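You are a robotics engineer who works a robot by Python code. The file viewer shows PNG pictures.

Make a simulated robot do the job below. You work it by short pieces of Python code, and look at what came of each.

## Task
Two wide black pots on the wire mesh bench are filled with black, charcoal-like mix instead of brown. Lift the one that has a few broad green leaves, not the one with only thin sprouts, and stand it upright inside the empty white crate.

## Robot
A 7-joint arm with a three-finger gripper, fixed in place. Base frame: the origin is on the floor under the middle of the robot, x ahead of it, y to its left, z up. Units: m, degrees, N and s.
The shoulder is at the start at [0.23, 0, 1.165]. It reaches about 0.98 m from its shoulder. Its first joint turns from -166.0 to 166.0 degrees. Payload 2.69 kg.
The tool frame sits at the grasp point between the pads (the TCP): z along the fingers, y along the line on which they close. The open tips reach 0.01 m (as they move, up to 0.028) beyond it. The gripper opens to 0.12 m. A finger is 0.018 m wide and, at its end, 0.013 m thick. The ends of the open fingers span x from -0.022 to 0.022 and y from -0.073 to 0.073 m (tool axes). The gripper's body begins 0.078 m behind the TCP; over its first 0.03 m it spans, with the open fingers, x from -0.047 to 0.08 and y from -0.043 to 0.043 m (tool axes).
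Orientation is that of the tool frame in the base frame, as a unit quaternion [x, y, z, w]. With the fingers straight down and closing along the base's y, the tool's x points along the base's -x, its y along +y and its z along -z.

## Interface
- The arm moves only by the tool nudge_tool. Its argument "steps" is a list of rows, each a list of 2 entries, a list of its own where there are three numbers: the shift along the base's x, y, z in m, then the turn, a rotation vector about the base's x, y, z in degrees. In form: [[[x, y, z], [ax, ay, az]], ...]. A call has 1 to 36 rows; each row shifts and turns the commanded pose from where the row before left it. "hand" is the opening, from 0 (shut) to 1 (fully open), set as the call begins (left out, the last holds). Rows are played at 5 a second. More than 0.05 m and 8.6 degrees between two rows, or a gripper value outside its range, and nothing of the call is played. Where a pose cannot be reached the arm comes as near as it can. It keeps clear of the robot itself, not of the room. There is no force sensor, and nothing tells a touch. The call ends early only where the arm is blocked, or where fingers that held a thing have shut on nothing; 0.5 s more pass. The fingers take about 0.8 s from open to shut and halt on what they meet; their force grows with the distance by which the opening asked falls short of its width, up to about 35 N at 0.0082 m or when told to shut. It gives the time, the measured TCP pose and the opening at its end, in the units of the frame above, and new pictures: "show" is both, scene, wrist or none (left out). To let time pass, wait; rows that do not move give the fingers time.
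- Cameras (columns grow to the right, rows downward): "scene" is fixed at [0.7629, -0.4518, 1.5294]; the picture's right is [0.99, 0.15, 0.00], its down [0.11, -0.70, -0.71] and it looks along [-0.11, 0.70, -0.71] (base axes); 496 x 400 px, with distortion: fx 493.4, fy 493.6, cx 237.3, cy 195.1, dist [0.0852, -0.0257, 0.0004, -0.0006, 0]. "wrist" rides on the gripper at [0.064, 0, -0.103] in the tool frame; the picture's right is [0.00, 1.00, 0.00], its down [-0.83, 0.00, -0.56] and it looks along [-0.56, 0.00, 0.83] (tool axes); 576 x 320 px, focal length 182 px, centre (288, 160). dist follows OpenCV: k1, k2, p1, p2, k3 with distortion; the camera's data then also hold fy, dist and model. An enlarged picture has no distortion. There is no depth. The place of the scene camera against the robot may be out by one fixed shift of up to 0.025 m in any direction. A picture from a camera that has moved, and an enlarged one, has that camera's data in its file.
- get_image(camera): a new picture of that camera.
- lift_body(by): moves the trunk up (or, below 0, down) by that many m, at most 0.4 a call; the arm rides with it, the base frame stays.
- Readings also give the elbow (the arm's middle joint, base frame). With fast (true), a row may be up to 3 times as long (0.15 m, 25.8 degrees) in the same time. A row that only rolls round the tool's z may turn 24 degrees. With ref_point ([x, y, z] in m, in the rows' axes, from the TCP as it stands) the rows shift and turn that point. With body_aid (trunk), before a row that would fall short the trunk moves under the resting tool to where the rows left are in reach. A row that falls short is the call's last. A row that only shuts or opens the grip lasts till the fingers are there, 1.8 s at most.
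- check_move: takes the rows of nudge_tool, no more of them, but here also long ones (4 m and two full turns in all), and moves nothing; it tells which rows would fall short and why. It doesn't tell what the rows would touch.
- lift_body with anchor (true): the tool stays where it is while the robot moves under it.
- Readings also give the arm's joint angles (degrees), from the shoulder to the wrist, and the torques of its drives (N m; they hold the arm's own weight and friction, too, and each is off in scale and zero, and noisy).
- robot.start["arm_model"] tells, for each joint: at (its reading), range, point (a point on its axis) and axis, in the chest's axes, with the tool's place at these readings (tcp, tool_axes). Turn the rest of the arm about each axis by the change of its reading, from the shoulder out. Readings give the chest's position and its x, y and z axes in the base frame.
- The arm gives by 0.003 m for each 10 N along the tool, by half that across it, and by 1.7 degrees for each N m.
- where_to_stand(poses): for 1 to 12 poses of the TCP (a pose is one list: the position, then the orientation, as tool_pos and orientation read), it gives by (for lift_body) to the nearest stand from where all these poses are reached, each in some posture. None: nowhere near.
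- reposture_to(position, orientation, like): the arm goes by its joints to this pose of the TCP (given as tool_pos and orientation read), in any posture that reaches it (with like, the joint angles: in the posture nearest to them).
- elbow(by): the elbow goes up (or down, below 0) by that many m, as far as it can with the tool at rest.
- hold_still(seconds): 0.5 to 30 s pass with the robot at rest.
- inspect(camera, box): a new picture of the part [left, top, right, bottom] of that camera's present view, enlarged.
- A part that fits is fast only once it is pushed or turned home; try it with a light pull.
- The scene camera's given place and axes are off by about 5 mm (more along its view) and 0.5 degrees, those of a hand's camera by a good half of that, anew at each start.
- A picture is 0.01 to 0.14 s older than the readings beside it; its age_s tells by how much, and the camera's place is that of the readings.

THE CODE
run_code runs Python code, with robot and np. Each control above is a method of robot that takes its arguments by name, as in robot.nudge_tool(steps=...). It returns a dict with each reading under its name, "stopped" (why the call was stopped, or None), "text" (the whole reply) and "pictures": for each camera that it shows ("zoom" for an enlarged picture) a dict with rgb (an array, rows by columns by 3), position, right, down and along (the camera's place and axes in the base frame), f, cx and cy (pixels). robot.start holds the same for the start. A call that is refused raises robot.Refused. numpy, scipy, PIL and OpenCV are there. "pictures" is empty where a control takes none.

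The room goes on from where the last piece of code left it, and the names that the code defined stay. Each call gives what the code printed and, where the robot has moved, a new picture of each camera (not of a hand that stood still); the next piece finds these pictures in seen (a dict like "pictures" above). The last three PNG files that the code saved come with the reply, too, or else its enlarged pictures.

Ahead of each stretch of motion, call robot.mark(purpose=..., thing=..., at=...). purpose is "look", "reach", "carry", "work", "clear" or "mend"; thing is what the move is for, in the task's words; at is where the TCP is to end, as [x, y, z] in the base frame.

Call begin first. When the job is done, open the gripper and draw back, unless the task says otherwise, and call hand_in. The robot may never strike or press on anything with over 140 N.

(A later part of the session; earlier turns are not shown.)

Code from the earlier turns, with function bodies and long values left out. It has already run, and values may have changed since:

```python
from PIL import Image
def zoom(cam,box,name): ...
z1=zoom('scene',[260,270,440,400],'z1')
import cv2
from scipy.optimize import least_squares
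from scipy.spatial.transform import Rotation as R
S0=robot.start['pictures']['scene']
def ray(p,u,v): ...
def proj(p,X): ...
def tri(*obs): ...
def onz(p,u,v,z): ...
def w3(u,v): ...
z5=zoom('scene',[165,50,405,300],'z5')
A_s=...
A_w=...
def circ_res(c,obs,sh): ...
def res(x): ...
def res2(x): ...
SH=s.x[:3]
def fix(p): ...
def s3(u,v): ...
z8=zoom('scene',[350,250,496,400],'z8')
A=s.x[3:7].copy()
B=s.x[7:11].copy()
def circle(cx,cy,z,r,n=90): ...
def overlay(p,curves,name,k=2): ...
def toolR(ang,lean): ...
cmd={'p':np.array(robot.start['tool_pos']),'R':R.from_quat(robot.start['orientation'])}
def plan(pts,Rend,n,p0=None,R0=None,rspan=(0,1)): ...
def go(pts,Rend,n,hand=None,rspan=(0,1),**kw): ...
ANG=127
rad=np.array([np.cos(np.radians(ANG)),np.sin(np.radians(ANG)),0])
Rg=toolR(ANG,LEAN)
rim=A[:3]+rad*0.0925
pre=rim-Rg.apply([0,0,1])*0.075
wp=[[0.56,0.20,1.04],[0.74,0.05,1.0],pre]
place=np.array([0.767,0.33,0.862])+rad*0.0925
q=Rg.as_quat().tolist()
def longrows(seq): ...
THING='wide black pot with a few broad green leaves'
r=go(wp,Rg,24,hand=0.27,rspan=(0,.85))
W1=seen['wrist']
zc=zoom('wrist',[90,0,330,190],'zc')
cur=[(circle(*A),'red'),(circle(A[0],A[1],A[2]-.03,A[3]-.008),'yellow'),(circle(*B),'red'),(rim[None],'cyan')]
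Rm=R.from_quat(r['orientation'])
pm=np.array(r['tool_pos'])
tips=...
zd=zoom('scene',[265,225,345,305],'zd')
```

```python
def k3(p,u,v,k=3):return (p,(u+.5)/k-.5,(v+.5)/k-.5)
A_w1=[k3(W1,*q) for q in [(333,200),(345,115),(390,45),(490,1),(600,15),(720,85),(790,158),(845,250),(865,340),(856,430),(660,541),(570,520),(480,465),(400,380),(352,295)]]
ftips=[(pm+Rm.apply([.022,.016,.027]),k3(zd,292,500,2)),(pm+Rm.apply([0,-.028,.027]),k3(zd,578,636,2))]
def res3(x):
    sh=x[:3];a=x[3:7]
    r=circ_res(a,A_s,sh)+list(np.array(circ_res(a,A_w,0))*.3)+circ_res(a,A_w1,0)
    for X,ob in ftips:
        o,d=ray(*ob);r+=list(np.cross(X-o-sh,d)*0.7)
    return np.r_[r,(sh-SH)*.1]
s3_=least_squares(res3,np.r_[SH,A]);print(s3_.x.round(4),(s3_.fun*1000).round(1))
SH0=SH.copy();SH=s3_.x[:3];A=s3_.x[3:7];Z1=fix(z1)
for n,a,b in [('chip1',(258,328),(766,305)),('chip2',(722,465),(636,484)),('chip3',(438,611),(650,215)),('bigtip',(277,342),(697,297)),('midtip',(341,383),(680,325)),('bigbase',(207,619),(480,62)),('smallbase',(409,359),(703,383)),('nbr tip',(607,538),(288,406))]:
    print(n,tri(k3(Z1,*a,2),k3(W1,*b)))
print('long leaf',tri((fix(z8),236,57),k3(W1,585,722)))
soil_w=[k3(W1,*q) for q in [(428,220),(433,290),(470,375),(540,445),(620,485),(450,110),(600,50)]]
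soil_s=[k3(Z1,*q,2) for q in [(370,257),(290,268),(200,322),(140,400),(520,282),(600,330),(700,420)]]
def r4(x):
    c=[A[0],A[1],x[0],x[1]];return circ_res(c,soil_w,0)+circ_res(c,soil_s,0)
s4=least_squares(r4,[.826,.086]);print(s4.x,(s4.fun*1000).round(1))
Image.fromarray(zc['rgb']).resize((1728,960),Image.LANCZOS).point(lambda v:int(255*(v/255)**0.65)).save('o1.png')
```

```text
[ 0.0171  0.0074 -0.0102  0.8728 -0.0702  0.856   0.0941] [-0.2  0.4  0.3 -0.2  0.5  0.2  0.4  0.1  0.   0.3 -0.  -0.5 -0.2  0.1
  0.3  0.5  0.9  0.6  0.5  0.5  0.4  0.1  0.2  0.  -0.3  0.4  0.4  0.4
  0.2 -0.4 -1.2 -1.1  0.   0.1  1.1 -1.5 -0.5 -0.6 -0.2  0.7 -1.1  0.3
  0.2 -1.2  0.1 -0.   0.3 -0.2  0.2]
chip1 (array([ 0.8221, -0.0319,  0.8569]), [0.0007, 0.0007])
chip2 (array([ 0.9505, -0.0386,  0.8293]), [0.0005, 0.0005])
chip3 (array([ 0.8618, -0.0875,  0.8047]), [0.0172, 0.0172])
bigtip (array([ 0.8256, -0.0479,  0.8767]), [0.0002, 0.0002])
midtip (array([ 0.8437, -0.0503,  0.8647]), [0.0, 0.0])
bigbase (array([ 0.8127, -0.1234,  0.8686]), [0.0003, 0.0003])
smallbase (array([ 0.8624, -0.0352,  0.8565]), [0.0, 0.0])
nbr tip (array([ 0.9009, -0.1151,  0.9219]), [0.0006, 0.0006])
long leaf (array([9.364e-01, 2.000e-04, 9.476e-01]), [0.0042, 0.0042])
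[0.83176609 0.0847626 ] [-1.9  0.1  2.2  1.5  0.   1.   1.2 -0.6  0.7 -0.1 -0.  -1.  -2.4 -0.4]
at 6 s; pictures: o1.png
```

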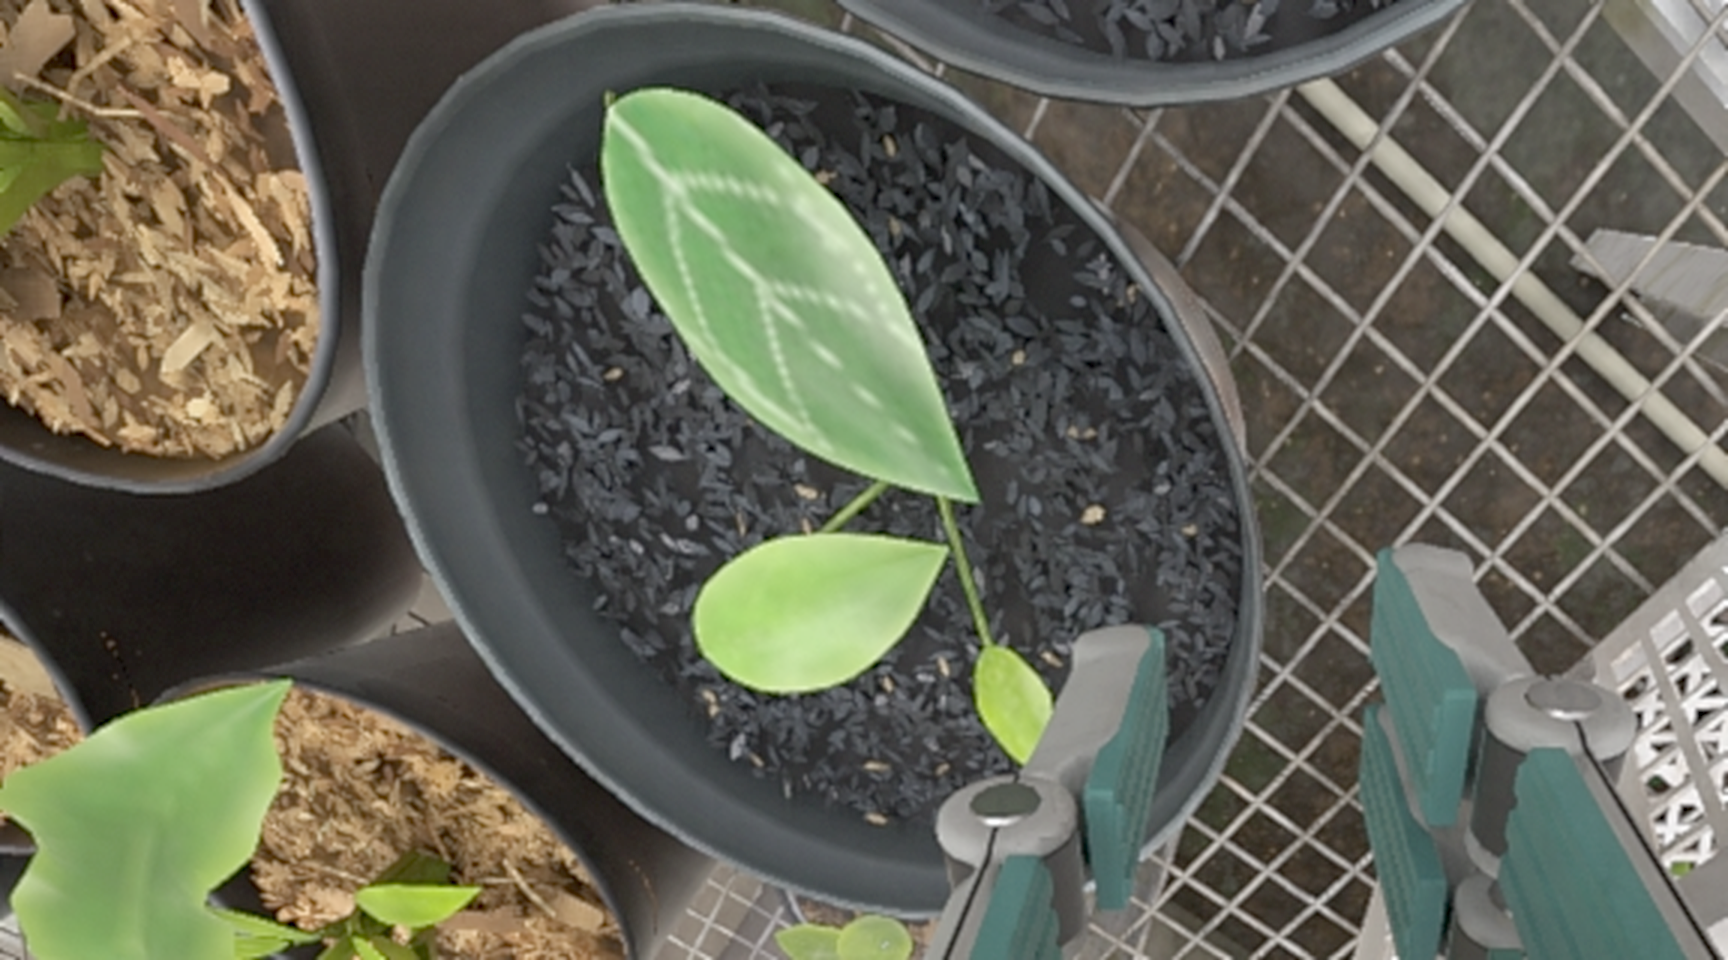

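```python
ze=zoom('wrist',[0,120,230,280],'ze')
Image.fromarray(ze['rgb']).resize((1152,640),Image.LANCZOS).save('o1.png')
Z8=fix(z8);S=fix(S0)
Image.fromarray(z8['rgb']).resize((992,788),Image.LANCZOS).save('o2.png')
print('big nbr tip',tri((Z8,460,222),k3(W1,152,648)))
print('slot N2',tri(s3(957,692),k3(W1,1565,316)))
print('rim outer edge',[onz(*k3(W1,*q),0.917) for q in [(1728,172),(1400,385),(1130,552),(865,718)]])
print('long base',tri((Z8,358,212),k3(W1,432,678)))
```

```text
ze (320, 576, 3) {'position': array([ 0.7486, -0.0192,  1.0344]), 'right': array([-0.6005,  0.7904, -0.121 ]), 'down': array([0.6222, 0.5569, 0.5502]), 'along': array([ 0.5023,  0.2551, -0.8262]), 'f': 363.2, 'cx': 576.0, 'cy': 80.0, 'age_s': 0.094}
big nbr tip (array([ 1.0142, -0.1099,  0.9622]), [0.0225, 0.0225])
slot N2 (array([ 0.8064, -0.1523,  1.1817]), [0.006, 0.006])
rim outer edge [array([0.6778, 0.086 , 0.917 ]), array([0.7264, 0.0859, 0.917 ]), array([0.7906, 0.0836, 0.917 ]), array([0.9032, 0.0803, 0.917 ])]
long base (array([ 1.002, -0.058,  0.92 ]), [0.0035, 0.0035])
at 6 s; pictures: ze.png, o1.png, o2.png
```

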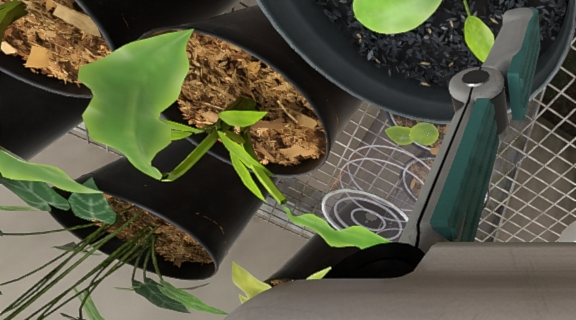

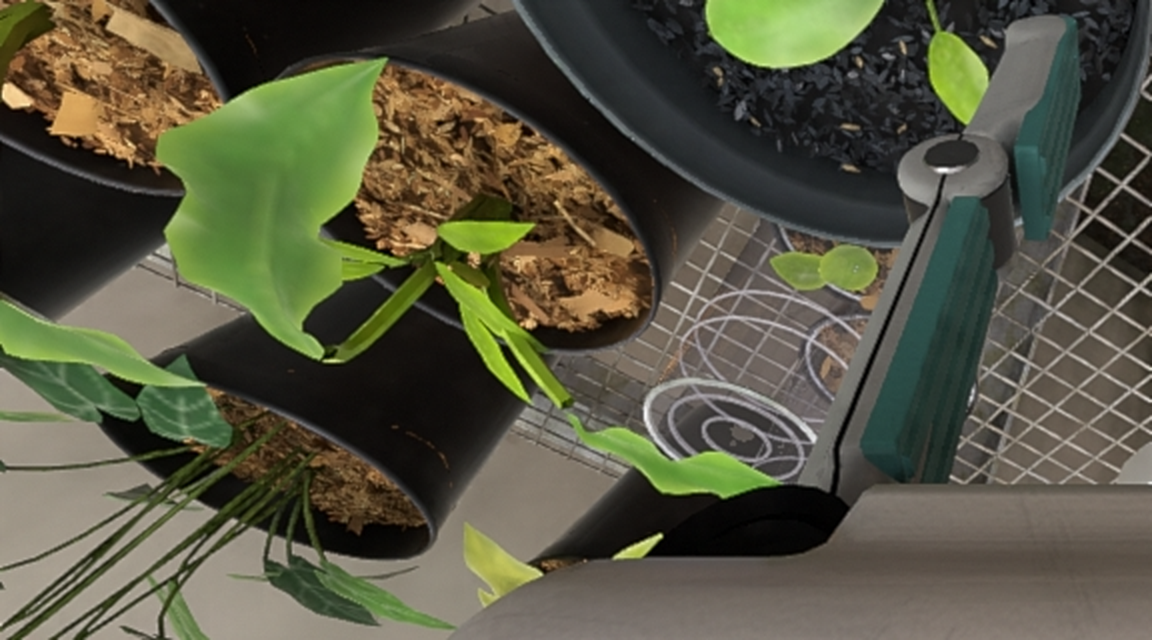

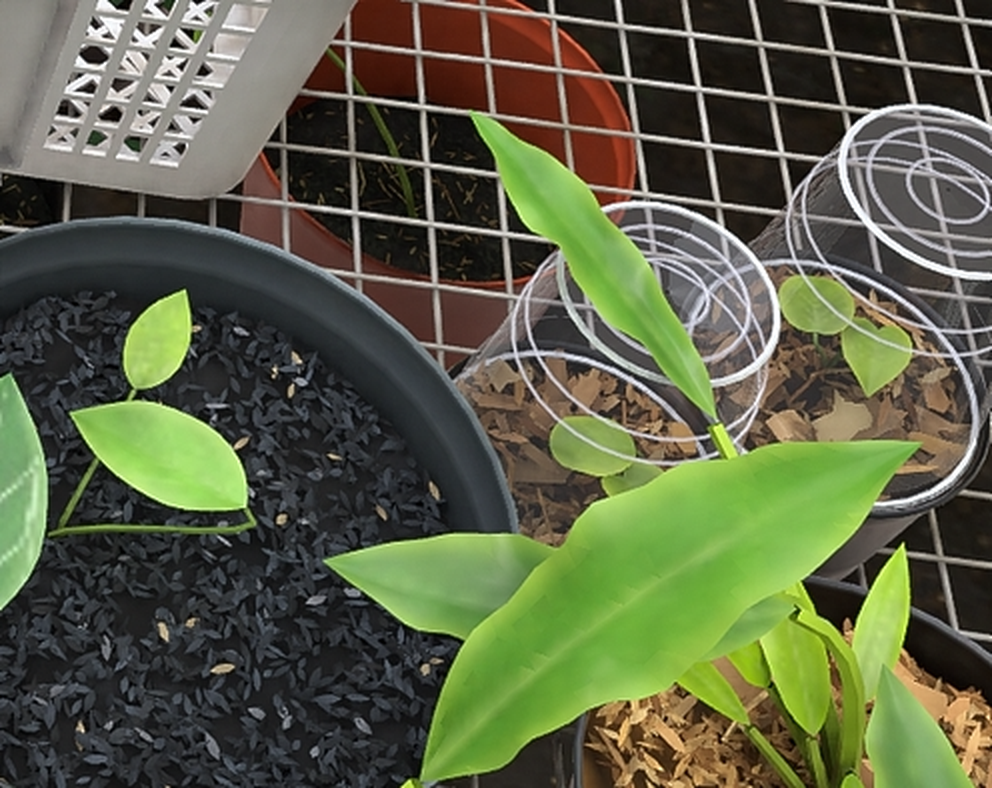

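```python
grasp=np.r_[A[:2]+rad[:2]*0.0925,0.8575]
print(grasp)
robot.mark(purpose='reach',thing=THING,at=grasp.tolist())
r=go([grasp],Rg,8,show='wrist')
err=np.array(r['tool_pos'])-grasp;print(err)
if r['stopped'] is None and np.abs(err).max()<0.004:
    r=robot.nudge_tool(steps=[[[0,0,0],[0,0,0]]],hand=0);print(r['text'])
r_grasp=r
za=zoom('wrist',[180,60,400,240],'za')
zb=zoom('scene',[240,250,420,400],'zb')
```

```text
[0.81712339 0.00367221 0.8575    ]
time_s: 7.9
tool_pos: [0.8161, 0.0027, 0.8577]
orientation: [-0.316, 0.947, -0.057, 0.018]
width: 0.0325
joint angles: [3.0, 54.9, 8.2, 91.4, -23.7, 32.2, -15.5]
joint torques: [-0.06, -24.49, 1.13, -5.18, -0.1, -0.12, -0.04]
elbow: [0.5726, -0.0102, 1.3586]
joints allow a turn about the tool's z of: [250.0, -180.0]
trunk travel left (down, up): [-0.462, 0.124]
chest position: [0.2314, -0.0002, 1.1643]
chest axes: [[1.0, 0.0, -0.0009], [0.0, 1.0, -0.0002], [0.0009, 0.0002, 1.0]]
[-0.00102339 -0.00097221  0.0002    ]
time_s: 8.6
tool_pos: [0.8163, 0.0026, 0.8578]
orientation: [-0.318, 0.946, -0.059, 0.019]
width: 0.0055
joint angles: [2.8, 54.9, 8.0, 91.4, -23.9, 32.1, -15.5]
joint torques: [-0.06, -24.9, 1.46, -4.19, 0.09, 0.17, 0.08]
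elbow: [0.5721, -0.0101, 1.3595]
joints allow a turn about the tool's z of: [250.0, -180.0]
trunk travel left (down, up): [-0.462, 0.124]
chest position: [0.2314, -0.0002, 1.1642]
chest axes: [[1.0, 0.0, -0.0009], [0.0, 1.0, -0.0002], [0.0009, 0.0002, 1.0]]
za (320, 576, 3) {'position': array([ 0.7581, -0.0266,  0.9616]), 'right': array([-0.6045,  0.7868, -0.1246]), 'down': array([0.6191, 0.5624, 0.5481]), 'along': array([ 0.5013,  0.2542, -0.8271]), 'f': 322.8, 'cx': 284.4, 'cy': 177.8, 'age_s': 0.088}
zb (394, 496, 3) {'position': array([ 0.7629, -0.4518,  1.5294]), 'right': array([0.9881, 0.154 , 0.    ]), 'down': array([ 0.109 , -0.6991, -0.7067]), 'along': array([-0.1088,  0.6982, -0.7075]), 'f': 1316.7, 'cx': 3.2, 'cy': -144.8, 'age_s': 0.078}
at 9 s; pictures: scene, wrist, za.png, zb.png
```

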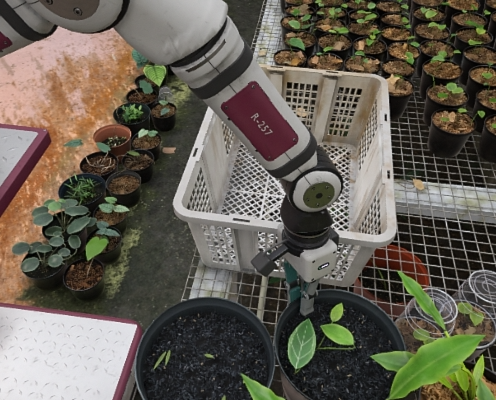

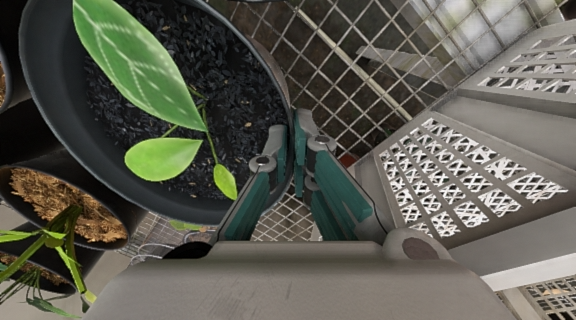

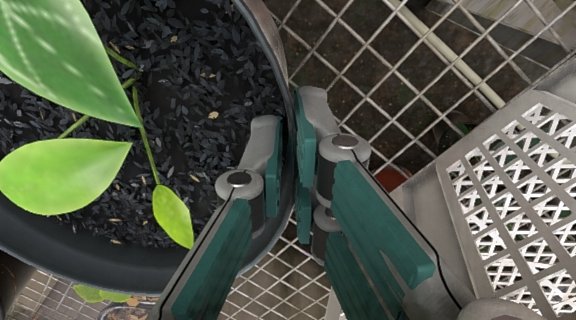

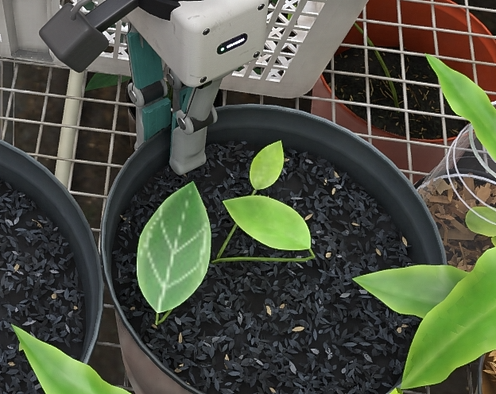

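```python
Wg=seen['wrist']
p1=grasp+[-0.005,0.012,0.035]
robot.mark(purpose='carry',thing=THING,at=place.tolist())
r=go([grasp+[0,0.001,0.014],p1],Rg,7)
za=zoom('wrist',[180,60,400,240],'za')
zb=zoom('scene',[240,250,420,400],'zb')
```

```text
time_s: 10.3
tool_pos: [0.8108, 0.0148, 0.8931]
orientation: [-0.317, 0.947, -0.055, 0.017]
width: 0.0059
joint angles: [2.7, 50.7, 9.3, 93.1, -22.6, 35.0, -15.6]
joint torques: [0.38, -28.22, 1.86, -6.6, -0.3, -0.4, -0.1]
elbow: [0.5581, -0.01, 1.3832]
joints allow a turn about the tool's z of: [250.0, -180.0]
trunk travel left (down, up): [-0.462, 0.124]
chest position: [0.2316, -0.0002, 1.1642]
chest axes: [[1.0, -0.0001, -0.0011], [0.0001, 1.0, -0.0002], [0.0011, 0.0002, 1.0]]
za (320, 576, 3) {'position': array([ 0.7529, -0.0155,  0.9959]), 'right': array([-0.6042,  0.7887, -0.1139]), 'down': array([0.6233, 0.5567, 0.5492]), 'along': array([ 0.4965,  0.2609, -0.8279]), 'f': 322.8, 'cx': 284.4, 'cy': 177.8, 'age_s': 0.088}
zb (394, 496, 3) {'position': array([ 0.7629, -0.4518,  1.5294]), 'right': array([0.9881, 0.154 , 0.    ]), 'down': array([ 0.109 , -0.6991, -0.7067]), 'along': array([-0.1088,  0.6982, -0.7075]), 'f': 1316.7, 'cx': 3.2, 'cy': -144.8, 'age_s': 0.079}
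at 10 s; pictures: scene, wrist, za.png, zb.png
```

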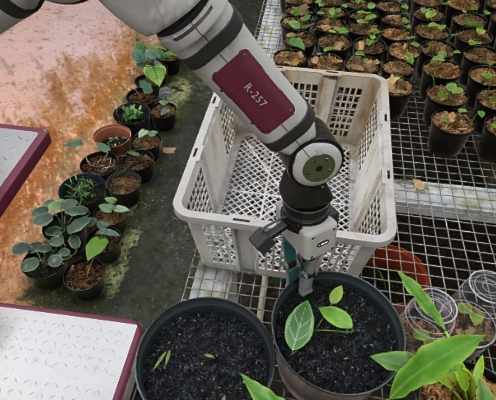

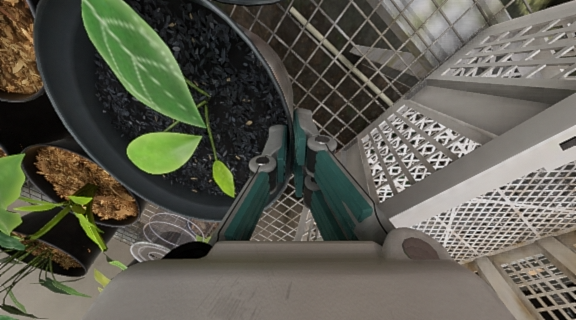

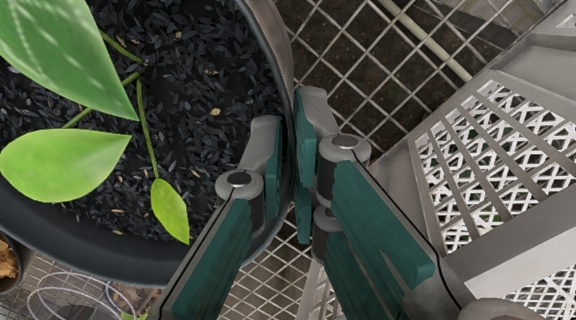

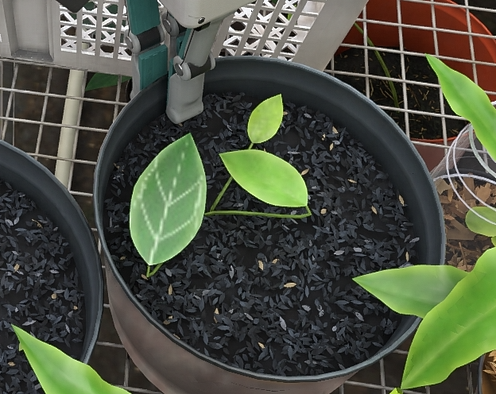

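```python
def fitrim(obs,c0,rr=0.094):
    def f(x):
        c=x[:3];n=R.from_rotvec([x[3],x[4],0]).apply([0,0,1]);out=[]
        for ob in obs:
            o,d=ray(*ob);X=o+d*((c-o)@n)/(d@n);e=X-c;l=np.linalg.norm(e);e/=l
            m=np.cross(np.cross(n,e),d);m/=np.linalg.norm(m);out.append((l-rr)*abs(m@e))
        return out
    s=least_squares(f,np.r_[c0,0,0]);print('centre',s.x[:3].round(4),'tilt',np.degrees(s.x[3:]).round(1),(s.fun*1000).round(1));return s.x
Zb=fix(zb);W2=seen['wrist']
obs=[(Zb,*q) for q in [(93,205),(100,158),(125,108),(245,56),(300,63),(360,92),(410,140),(437,190),(446,240),(405,340),(350,372),(290,380),(220,365),(160,328),(115,275)]]+[(W2,*q) for q in [(34,40),(42,85),(70,135),(110,178),(160,209),(200,219),(41,3),(255,50),(280,88),(215,12)]]
x=fitrim(obs,[.86,-.06,.88])
```

```text
centre [ 0.8649 -0.0584  0.8846] tilt [2.7 1.6] [ 1.1 -0.2  0.4  0.3  0.7  0.  -0.5 -0.5 -0.6 -0.   0.  -0.   0.1  0.1
  0.8 -0.6  0.3  0.5  1.1  0.7 -1.8 -1.  -0.9  0.3 -2.4]
at 10 s; pictures: none, as the robot has not moved
```

```python
print('floor centre',tri(s3(862,592),k3(W1,1500,570)))
Rc=R.from_rotvec([-2.7,-1.7,0],degrees=True)*Rg
wpc=[[0.803,0.038,0.93],[0.795,0.045,0.97],[0.785,0.053,1.04],[0.773,0.09,1.097],[0.75,0.20,1.112],[0.724,0.345,1.085],[0.716,0.398,1.0],[0.715,0.405,0.89]]
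rows,X=plan(wpc,Rc,36,rspan=(0.08,.4));print(X.round(3))
print(robot.check_move(steps=rows)['text'])
```

```text
floor centre (array([0.7551, 0.132 , 0.936 ]), [0.0184, 0.0184])
[[0.812 0.016 0.893]
 [0.812 0.017 0.894]
 [0.811 0.019 0.897]
 [0.81  0.023 0.902]
 [0.808 0.029 0.91 ]
 [0.805 0.034 0.92 ]
 [0.803 0.039 0.932]
 [0.799 0.042 0.948]
 [0.796 0.044 0.966]
 [0.792 0.047 0.986]
 [0.789 0.049 1.009]
 [0.786 0.052 1.033]
 [0.782 0.059 1.057]
 [0.777 0.074 1.083]
 [0.772 0.093 1.098]
 [0.766 0.117 1.104]
 [0.76  0.148 1.109]
 [0.754 0.18  1.111]
 [0.748 0.21  1.112]
 [0.742 0.242 1.11 ]
 [0.736 0.274 1.105]
 [0.731 0.304 1.099]
 [0.726 0.33  1.091]
 [0.723 0.351 1.082]
 [0.72  0.369 1.063]
 [0.718 0.385 1.039]
 [0.716 0.395 1.014]
 [0.716 0.399 0.993]
 [0.716 0.401 0.973]
 [0.715 0.403 0.955]
 [0.715 0.404 0.939]
 [0.715 0.404 0.925]
 [0.715 0.405 0.912]
 [0.715 0.405 0.903]
 [0.715 0.405 0.896]
 [0.715 0.405 0.891]
 [0.715 0.405 0.89 ]]
every row is in reach
at 10 s; pictures: scene, wrist
```

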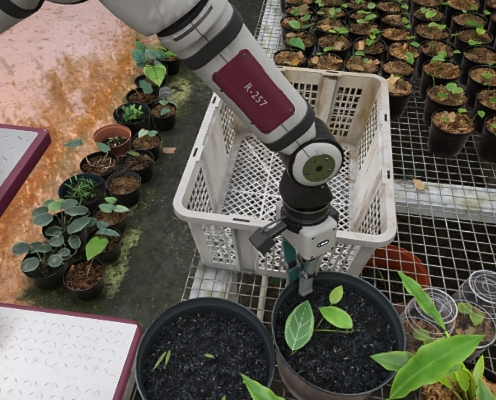

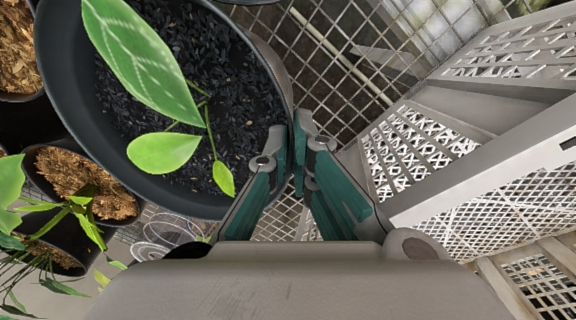

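```python
sl=[onz(*s3(*q),0.917) for q in [(586,457),(644,298),(724,661),(957,692),(1166,522),(1158,351),(830,201),(998,216)]]
C=np.mean(sl,0);print(C)
for z in (.70,.71,.72,.73,.74): print(z,onz(*s3(862,592),z),onz(*k3(W1,1500,570),z))
# bench plane: photometric match of the mesh between two wrist views
def samp(p,X):
    uv=proj(p,X).astype(np.float32);g=cv2.cvtColor(p['rgb'],cv2.COLOR_RGB2GRAY).astype(np.float32);g=g-cv2.GaussianBlur(g,(0,0),3)
    return cv2.remap(g,uv[:,0].reshape(1,-1),uv[:,1].reshape(1,-1),cv2.INTER_LINEAR)[0]
gx,gy=np.meshgrid(np.arange(.74,.85,.001),np.arange(.06,.11,.001))
print([(round(z,3),round(np.corrcoef(samp(W1,X),samp(Wg,X))[0,1],2)) for z in np.arange(.69,.745,.003) for X in [np.c_[gx.ravel(),gy.ravel(),np.full(gx.size,z)]]])
```

```text
[0.7705875 0.3353375 0.917    ]
0.7 [0.7697 0.3758 0.7   ] [0.712  0.4638 0.7   ]
0.71 [0.7698 0.3658 0.71  ] [0.7131 0.4494 0.71  ]
0.72 [0.7699 0.3558 0.72  ] [0.7142 0.435  0.72  ]
0.73 [0.7701 0.3458 0.73  ] [0.7153 0.4205 0.73  ]
0.74 [0.7702 0.3357 0.74  ] [0.7164 0.4061 0.74  ]
[(np.float64(0.69), np.float64(0.09)), (np.float64(0.693), np.float64(0.09)), (np.float64(0.696), np.float64(0.07)), (np.float64(0.699), np.float64(0.06)), (np.float64(0.702), np.float64(0.05)), (np.float64(0.705), np.float64(0.05)), (np.float64(0.708), np.float64(0.03)), (np.float64(0.711), np.float64(0.05)), (np.float64(0.714), np.float64(0.11)), (np.float64(0.717), np.float64(0.17)), (np.float64(0.72), np.float64(0.24)), (np.float64(0.723), np.float64(0.32)), (np.float64(0.726), np.float64(0.38)), (np.float64(0.729), np.float64(0.43)), (np.float64(0.732), np.float64(0.46)), (np.float64(0.735), np.float64(0.47)), (np.float64(0.738), np.float64(0.44)), (np.float64(0.741), np.float64(0.38)), (np.float64(0.744), np.float64(0.3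))]
at 10 s; pictures: none, as the robot has not moved
```

```python
place=np.array([0.715,0.407,0.863])
wpc=[[0.803,0.038,0.93],[0.795,0.045,0.97],[0.785,0.053,1.035],[0.773,0.09,1.087],[0.75,0.20,1.10],[0.724,0.345,1.075],[0.716,0.400,0.995],[0.715,0.407,0.885]]
robot.mark(purpose='carry',thing=THING,at=place.tolist())
r=go(wpc,Rc,36,rspan=(0.08,.4))
r_hover=r
zb=zoom('scene',[190,70,400,260],'zb')
```

```text
time_s: 18.3
tool_pos: [0.713, 0.4063, 0.8875]
orientation: [-0.317, 0.944, -0.084, 0.023]
width: 0.0059
joint angles: [-36.0, 60.0, 13.6, 74.4, -28.3, 51.3, 24.7]
joint torques: [0.2, -30.4, 2.1, -7.02, -0.53, 0.68, -0.08]
elbow: [0.5146, 0.2181, 1.328]
joints allow a turn about the tool's z of: [200.0, -210.0]
trunk travel left (down, up): [-0.462, 0.124]
chest position: [0.2319, 0.0013, 1.1643]
chest axes: [[1.0, 0.0, -0.001], [0.0, 1.0, -0.0012], [0.001, 0.0012, 1.0]]
zb (394, 496, 3) {'position': array([ 0.7629, -0.4518,  1.5294]), 'right': array([0.9881, 0.154 , 0.    ]), 'down': array([ 0.109 , -0.6991, -0.7067]), 'along': array([-0.1088,  0.6982, -0.7075]), 'f': 1028.8, 'cx': 128.9, 'cy': 259.2, 'age_s': 0.079}
at 18 s; pictures: scene, wrist, zb.png
```

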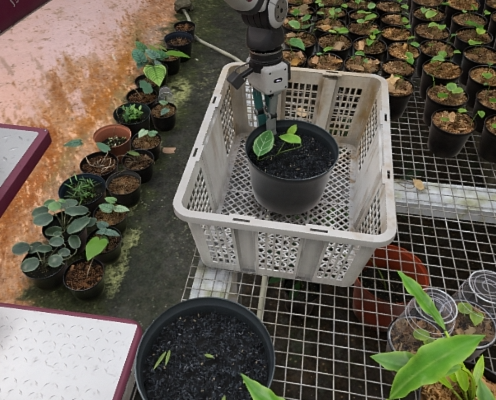

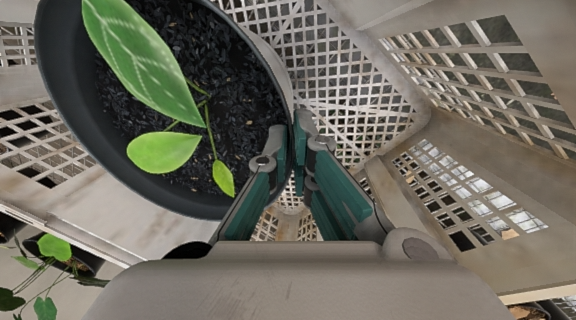

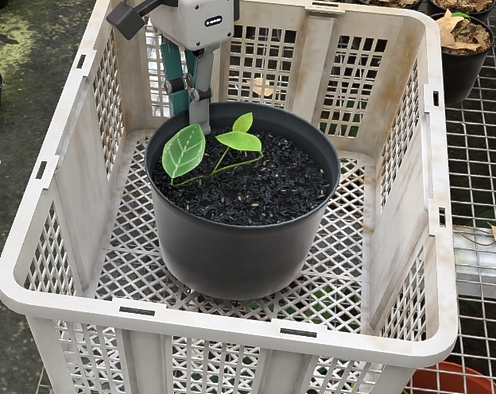

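```python
W3=seen['wrist'];Zb=fix(zb);Z5=fix(z5)
zw=zoom('wrist',[250,0,450,180],'zw')
obs=[(Zb,*q) for q in [(145,162),(152,135),(175,114),(240,101),(290,112),(325,137),(340,170),(328,202),(295,221),(250,227),(200,218),(160,194)]]+[(W3,*q) for q in [(35,40),(43,85),(71,135),(110,178),(160,209),(200,219),(42,3),(255,50),(280,88),(215,12)]]
x=fitrim(obs,[.77,.33,.885])
gx,gy=np.meshgrid(np.arange(.66,.78,.001),np.arange(.42,.51,.001))
best=[]
for z in np.arange(.72,.76,.002):
    X=np.c_[gx.ravel(),gy.ravel(),np.full(gx.size,z)];a=samp(zw,X)
    best.append(max((round(float(np.corrcoef(a,samp(Z5,X+[dx,0,0]))[0,1]),2),round(float(z),3),round(float(dx),3)) for dx in np.arange(-.006,.0061,.001)))
print(best)
```

```text
zw (320, 576, 3) {'position': array([0.6533, 0.3826, 0.9883]), 'right': array([-0.5985,  0.782 , -0.174 ]), 'down': array([0.6054, 0.5838, 0.541 ]), 'along': array([ 0.5247,  0.2184, -0.8228]), 'f': 322.8, 'cx': 177.8, 'cy': 284.4, 'age_s': 0.088}
centre [0.7695 0.3338 0.8834] tilt [0.3 0.4] [ 0.1  0.5  1.2  0.4 -0.  -1.3 -0.3  1.6  0.8 -0.2 -0.3  0.5 -0.7  0.4
  0.7  1.8  1.1 -1.8 -1.2  0.2  1.5 -1.5]
[(0.33, 0.72, -0.006), (0.43, 0.722, -0.006), (0.23, 0.724, -0.006), (0.03, 0.726, -0.001), (0.08, 0.728, 0.006), (0.34, 0.73, 0.005), (0.54, 0.732, 0.006), (0.4, 0.734, 0.006), (0.1, 0.736, 0.005), (0.14, 0.738, 0.003), (0.14, 0.74, 0.002), (0.42, 0.742, 0.0), (0.53, 0.744, 0.0), (0.34, 0.746, 0.001), (0.07, 0.748, 0.003), (0.09, 0.75, -0.003), (0.12, 0.752, -0.005), (0.25, 0.754, -0.005), (0.26, 0.756, -0.004), (0.18, 0.758, -0.004), (0.06, 0.76, -0.002)]
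at 18 s; pictures: zw.png
```

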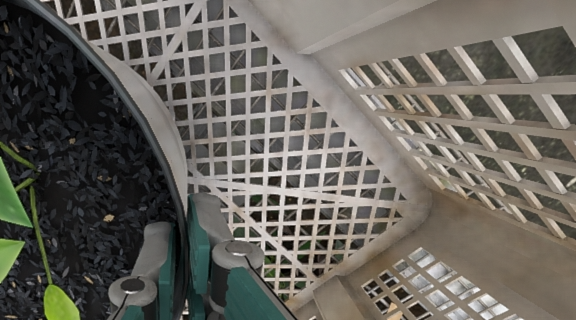

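```python
place=np.array([0.715,0.407,0.864])
robot.mark(purpose='carry',thing=THING,at=place.tolist())
r=go([place],Rc,6)
zb=zoom('scene',[190,70,400,260],'zb')
```

```text
time_s: 19.9
tool_pos: [0.7134, 0.4066, 0.8654]
orientation: [-0.317, 0.944, -0.084, 0.023]
width: 0.0059
joint angles: [-36.3, 62.0, 13.0, 74.0, -28.7, 49.6, 25.2]
joint torques: [0.27, -30.97, 1.51, -6.92, -0.53, 0.64, -0.03]
elbow: [0.5172, 0.2232, 1.3179]
joints allow a turn about the tool's z of: [200.0, -210.0]
trunk travel left (down, up): [-0.462, 0.124]
chest position: [0.2319, 0.0013, 1.1643]
chest axes: [[1.0, 0.0, -0.001], [0.0, 1.0, -0.0012], [0.001, 0.0012, 1.0]]
zb (394, 496, 3) {'position': array([ 0.7629, -0.4518,  1.5294]), 'right': array([0.9881, 0.154 , 0.    ]), 'down': array([ 0.109 , -0.6991, -0.7067]), 'along': array([-0.1088,  0.6982, -0.7075]), 'f': 1028.8, 'cx': 128.9, 'cy': 259.2, 'age_s': 0.08}
at 20 s; pictures: scene, wrist, zb.png
```

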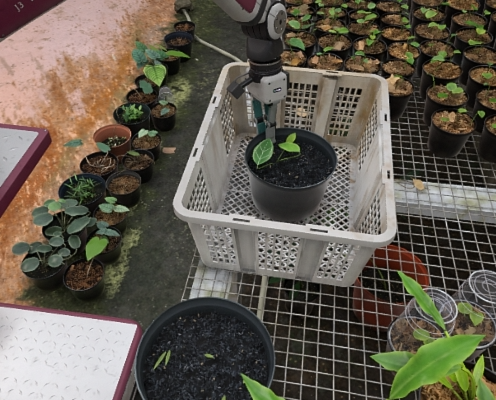

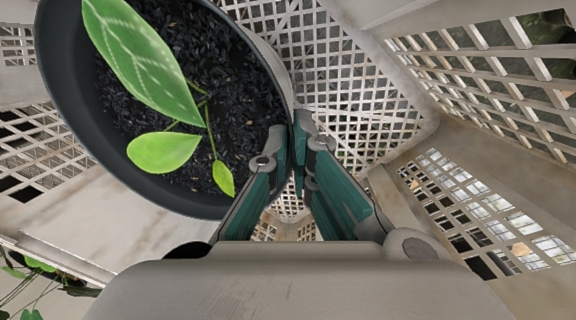

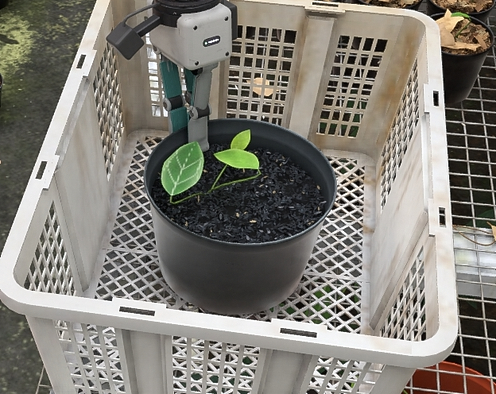

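```python
W4=seen['wrist']
place=np.array([0.715,0.407,0.859])
robot.mark(purpose='carry',thing=THING,at=place.tolist())
r=go([place],Rc,3)
zb=zoom('scene',[190,70,400,260],'zb')
```

```text
time_s: 20.7
tool_pos: [0.7143, 0.4068, 0.8622]
orientation: [-0.317, 0.944, -0.084, 0.026]
width: 0.0059
joint angles: [-36.5, 62.4, 12.8, 73.6, -28.8, 49.5, 25.4]
joint torques: [-0.17, -27.24, 1.36, -5.97, -0.39, 0.41, -0.05]
elbow: [0.5215, 0.2263, 1.3132]
joints allow a turn about the tool's z of: [190.0, -210.0]
trunk travel left (down, up): [-0.462, 0.124]
chest position: [0.2317, 0.0012, 1.1644]
chest axes: [[1.0, 0.0, -0.0008], [0.0, 1.0, -0.0011], [0.0008, 0.0011, 1.0]]
zb (394, 496, 3) {'position': array([ 0.7629, -0.4518,  1.5294]), 'right': array([0.9881, 0.154 , 0.    ]), 'down': array([ 0.109 , -0.6991, -0.7067]), 'along': array([-0.1088,  0.6982, -0.7075]), 'f': 1028.8, 'cx': 128.9, 'cy': 259.2, 'age_s': 0.08}
at 21 s; pictures: scene, wrist, zb.png
```

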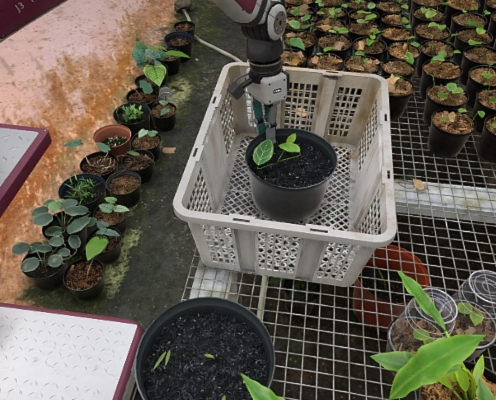

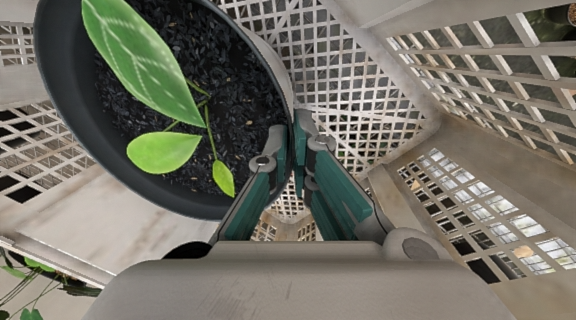

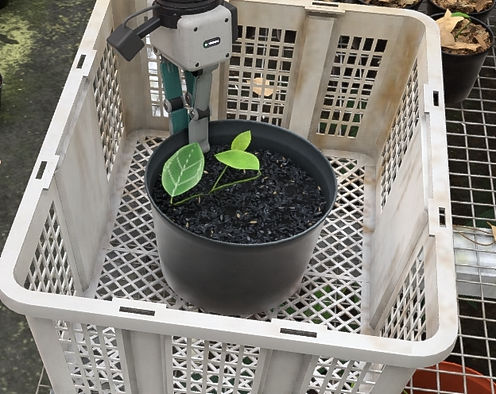

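```python
ax=Rc.apply([0,0,1]);end=np.array([0.675,0.43,1.06])
robot.mark(purpose='clear',thing=THING,at=end.tolist())
r=robot.nudge_tool(steps=[[[0,0,0],[0,0,0]]],hand=0.33);print(r['width'],r['stopped'])
if r['width']>0.03:
    r=go([place-ax*0.06,end],Rc,11)
zb=zoom('scene',[190,70,400,260],'zb')
Image.fromarray(np.hstack([S0['rgb'],robot.get_image(camera='scene')['pictures']['scene']['rgb']])).resize((1984,800),Image.LANCZOS).save('cmp.png')
```

```text
0.0398 None
time_s: 24.2
tool_pos: [0.6737, 0.4282, 1.0591]
orientation: [-0.318, 0.944, -0.084, 0.026]
width: 0.0398
joint angles: [-38.3, 44.4, 16.3, 74.5, -23.0, 66.6, 23.2]
joint torques: [0.52, -23.92, 2.39, -6.73, -0.09, 0.31, -0.11]
elbow: [0.4594, 0.1973, 1.4193]
joints allow a turn about the tool's z of: [200.0, -210.0]
trunk travel left (down, up): [-0.462, 0.124]
chest position: [0.2316, 0.0011, 1.1644]
chest axes: [[1.0, 0.0, -0.0008], [0.0, 1.0, -0.0011], [0.0008, 0.0011, 1.0]]
zb (394, 496, 3) {'position': array([ 0.7629, -0.4518,  1.5294]), 'right': array([0.9881, 0.154 , 0.    ]), 'down': array([ 0.109 , -0.6991, -0.7067]), 'along': array([-0.1088,  0.6982, -0.7075]), 'f': 1028.8, 'cx': 128.9, 'cy': 259.2, 'age_s': 0.097}
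at 24 s; pictures: scene, wrist, zb.png, cmp.png
```

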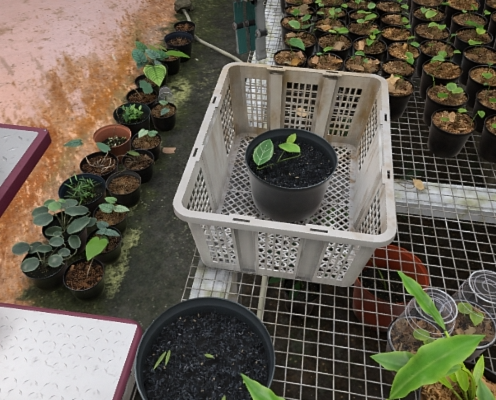

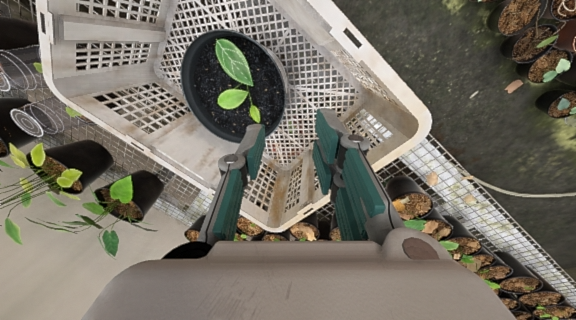

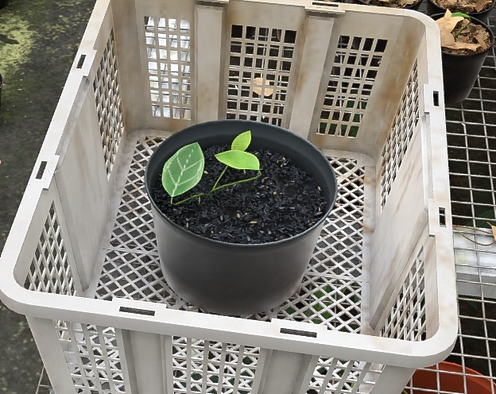

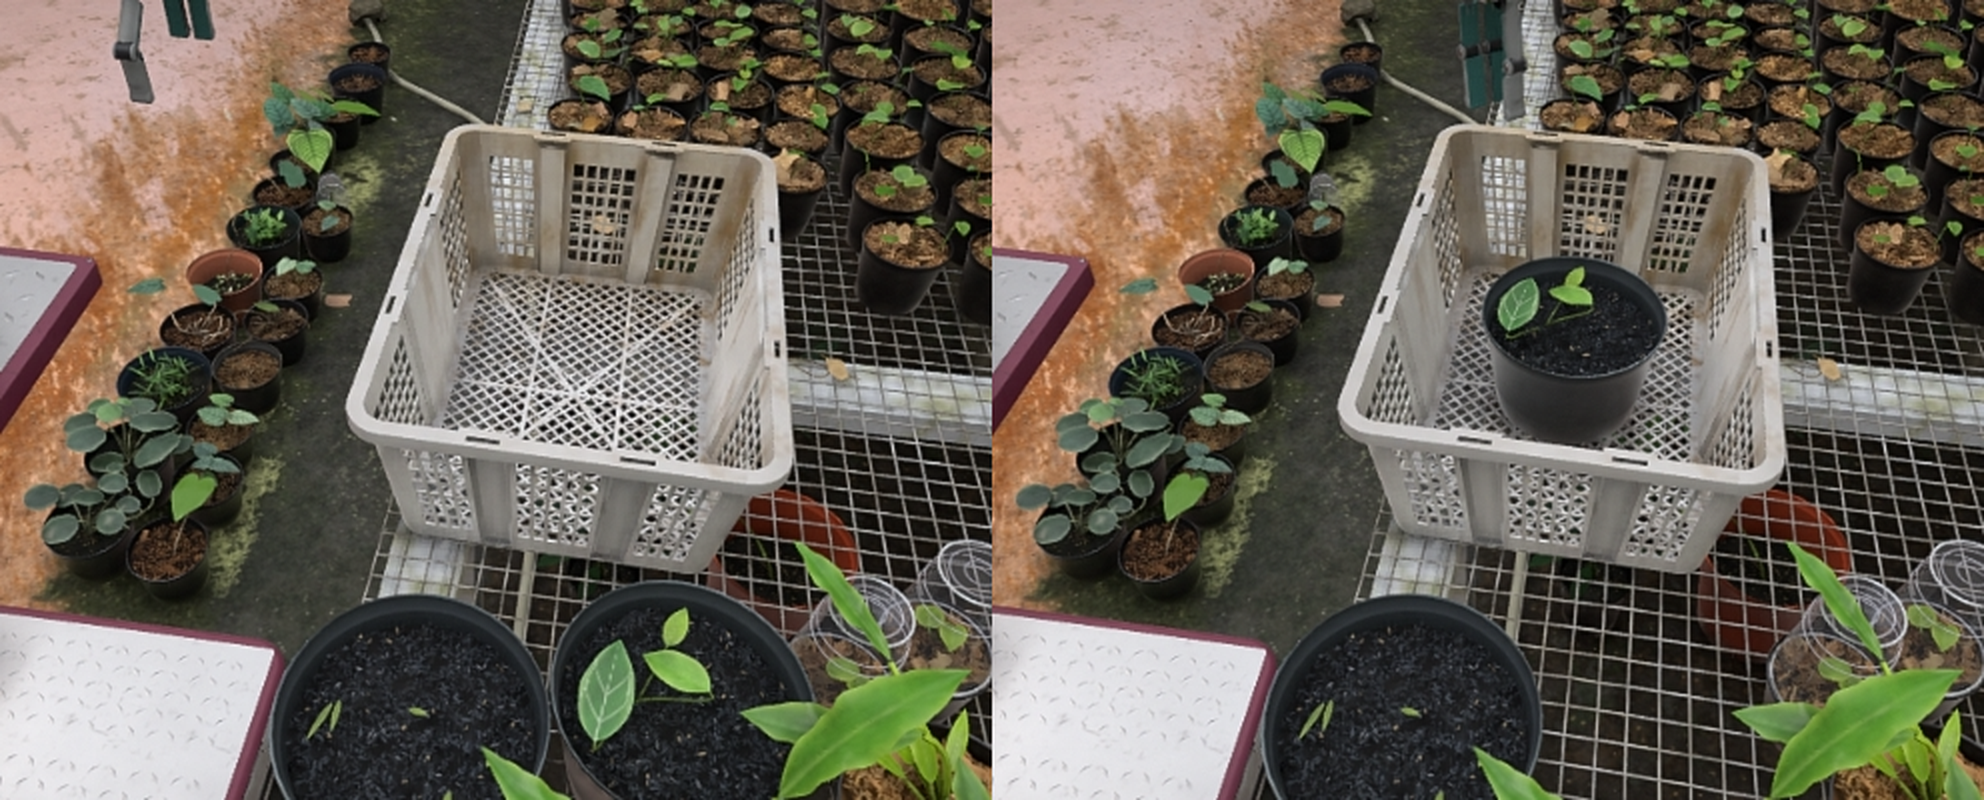

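Request:
hand_in()

```text
Handed in.
```

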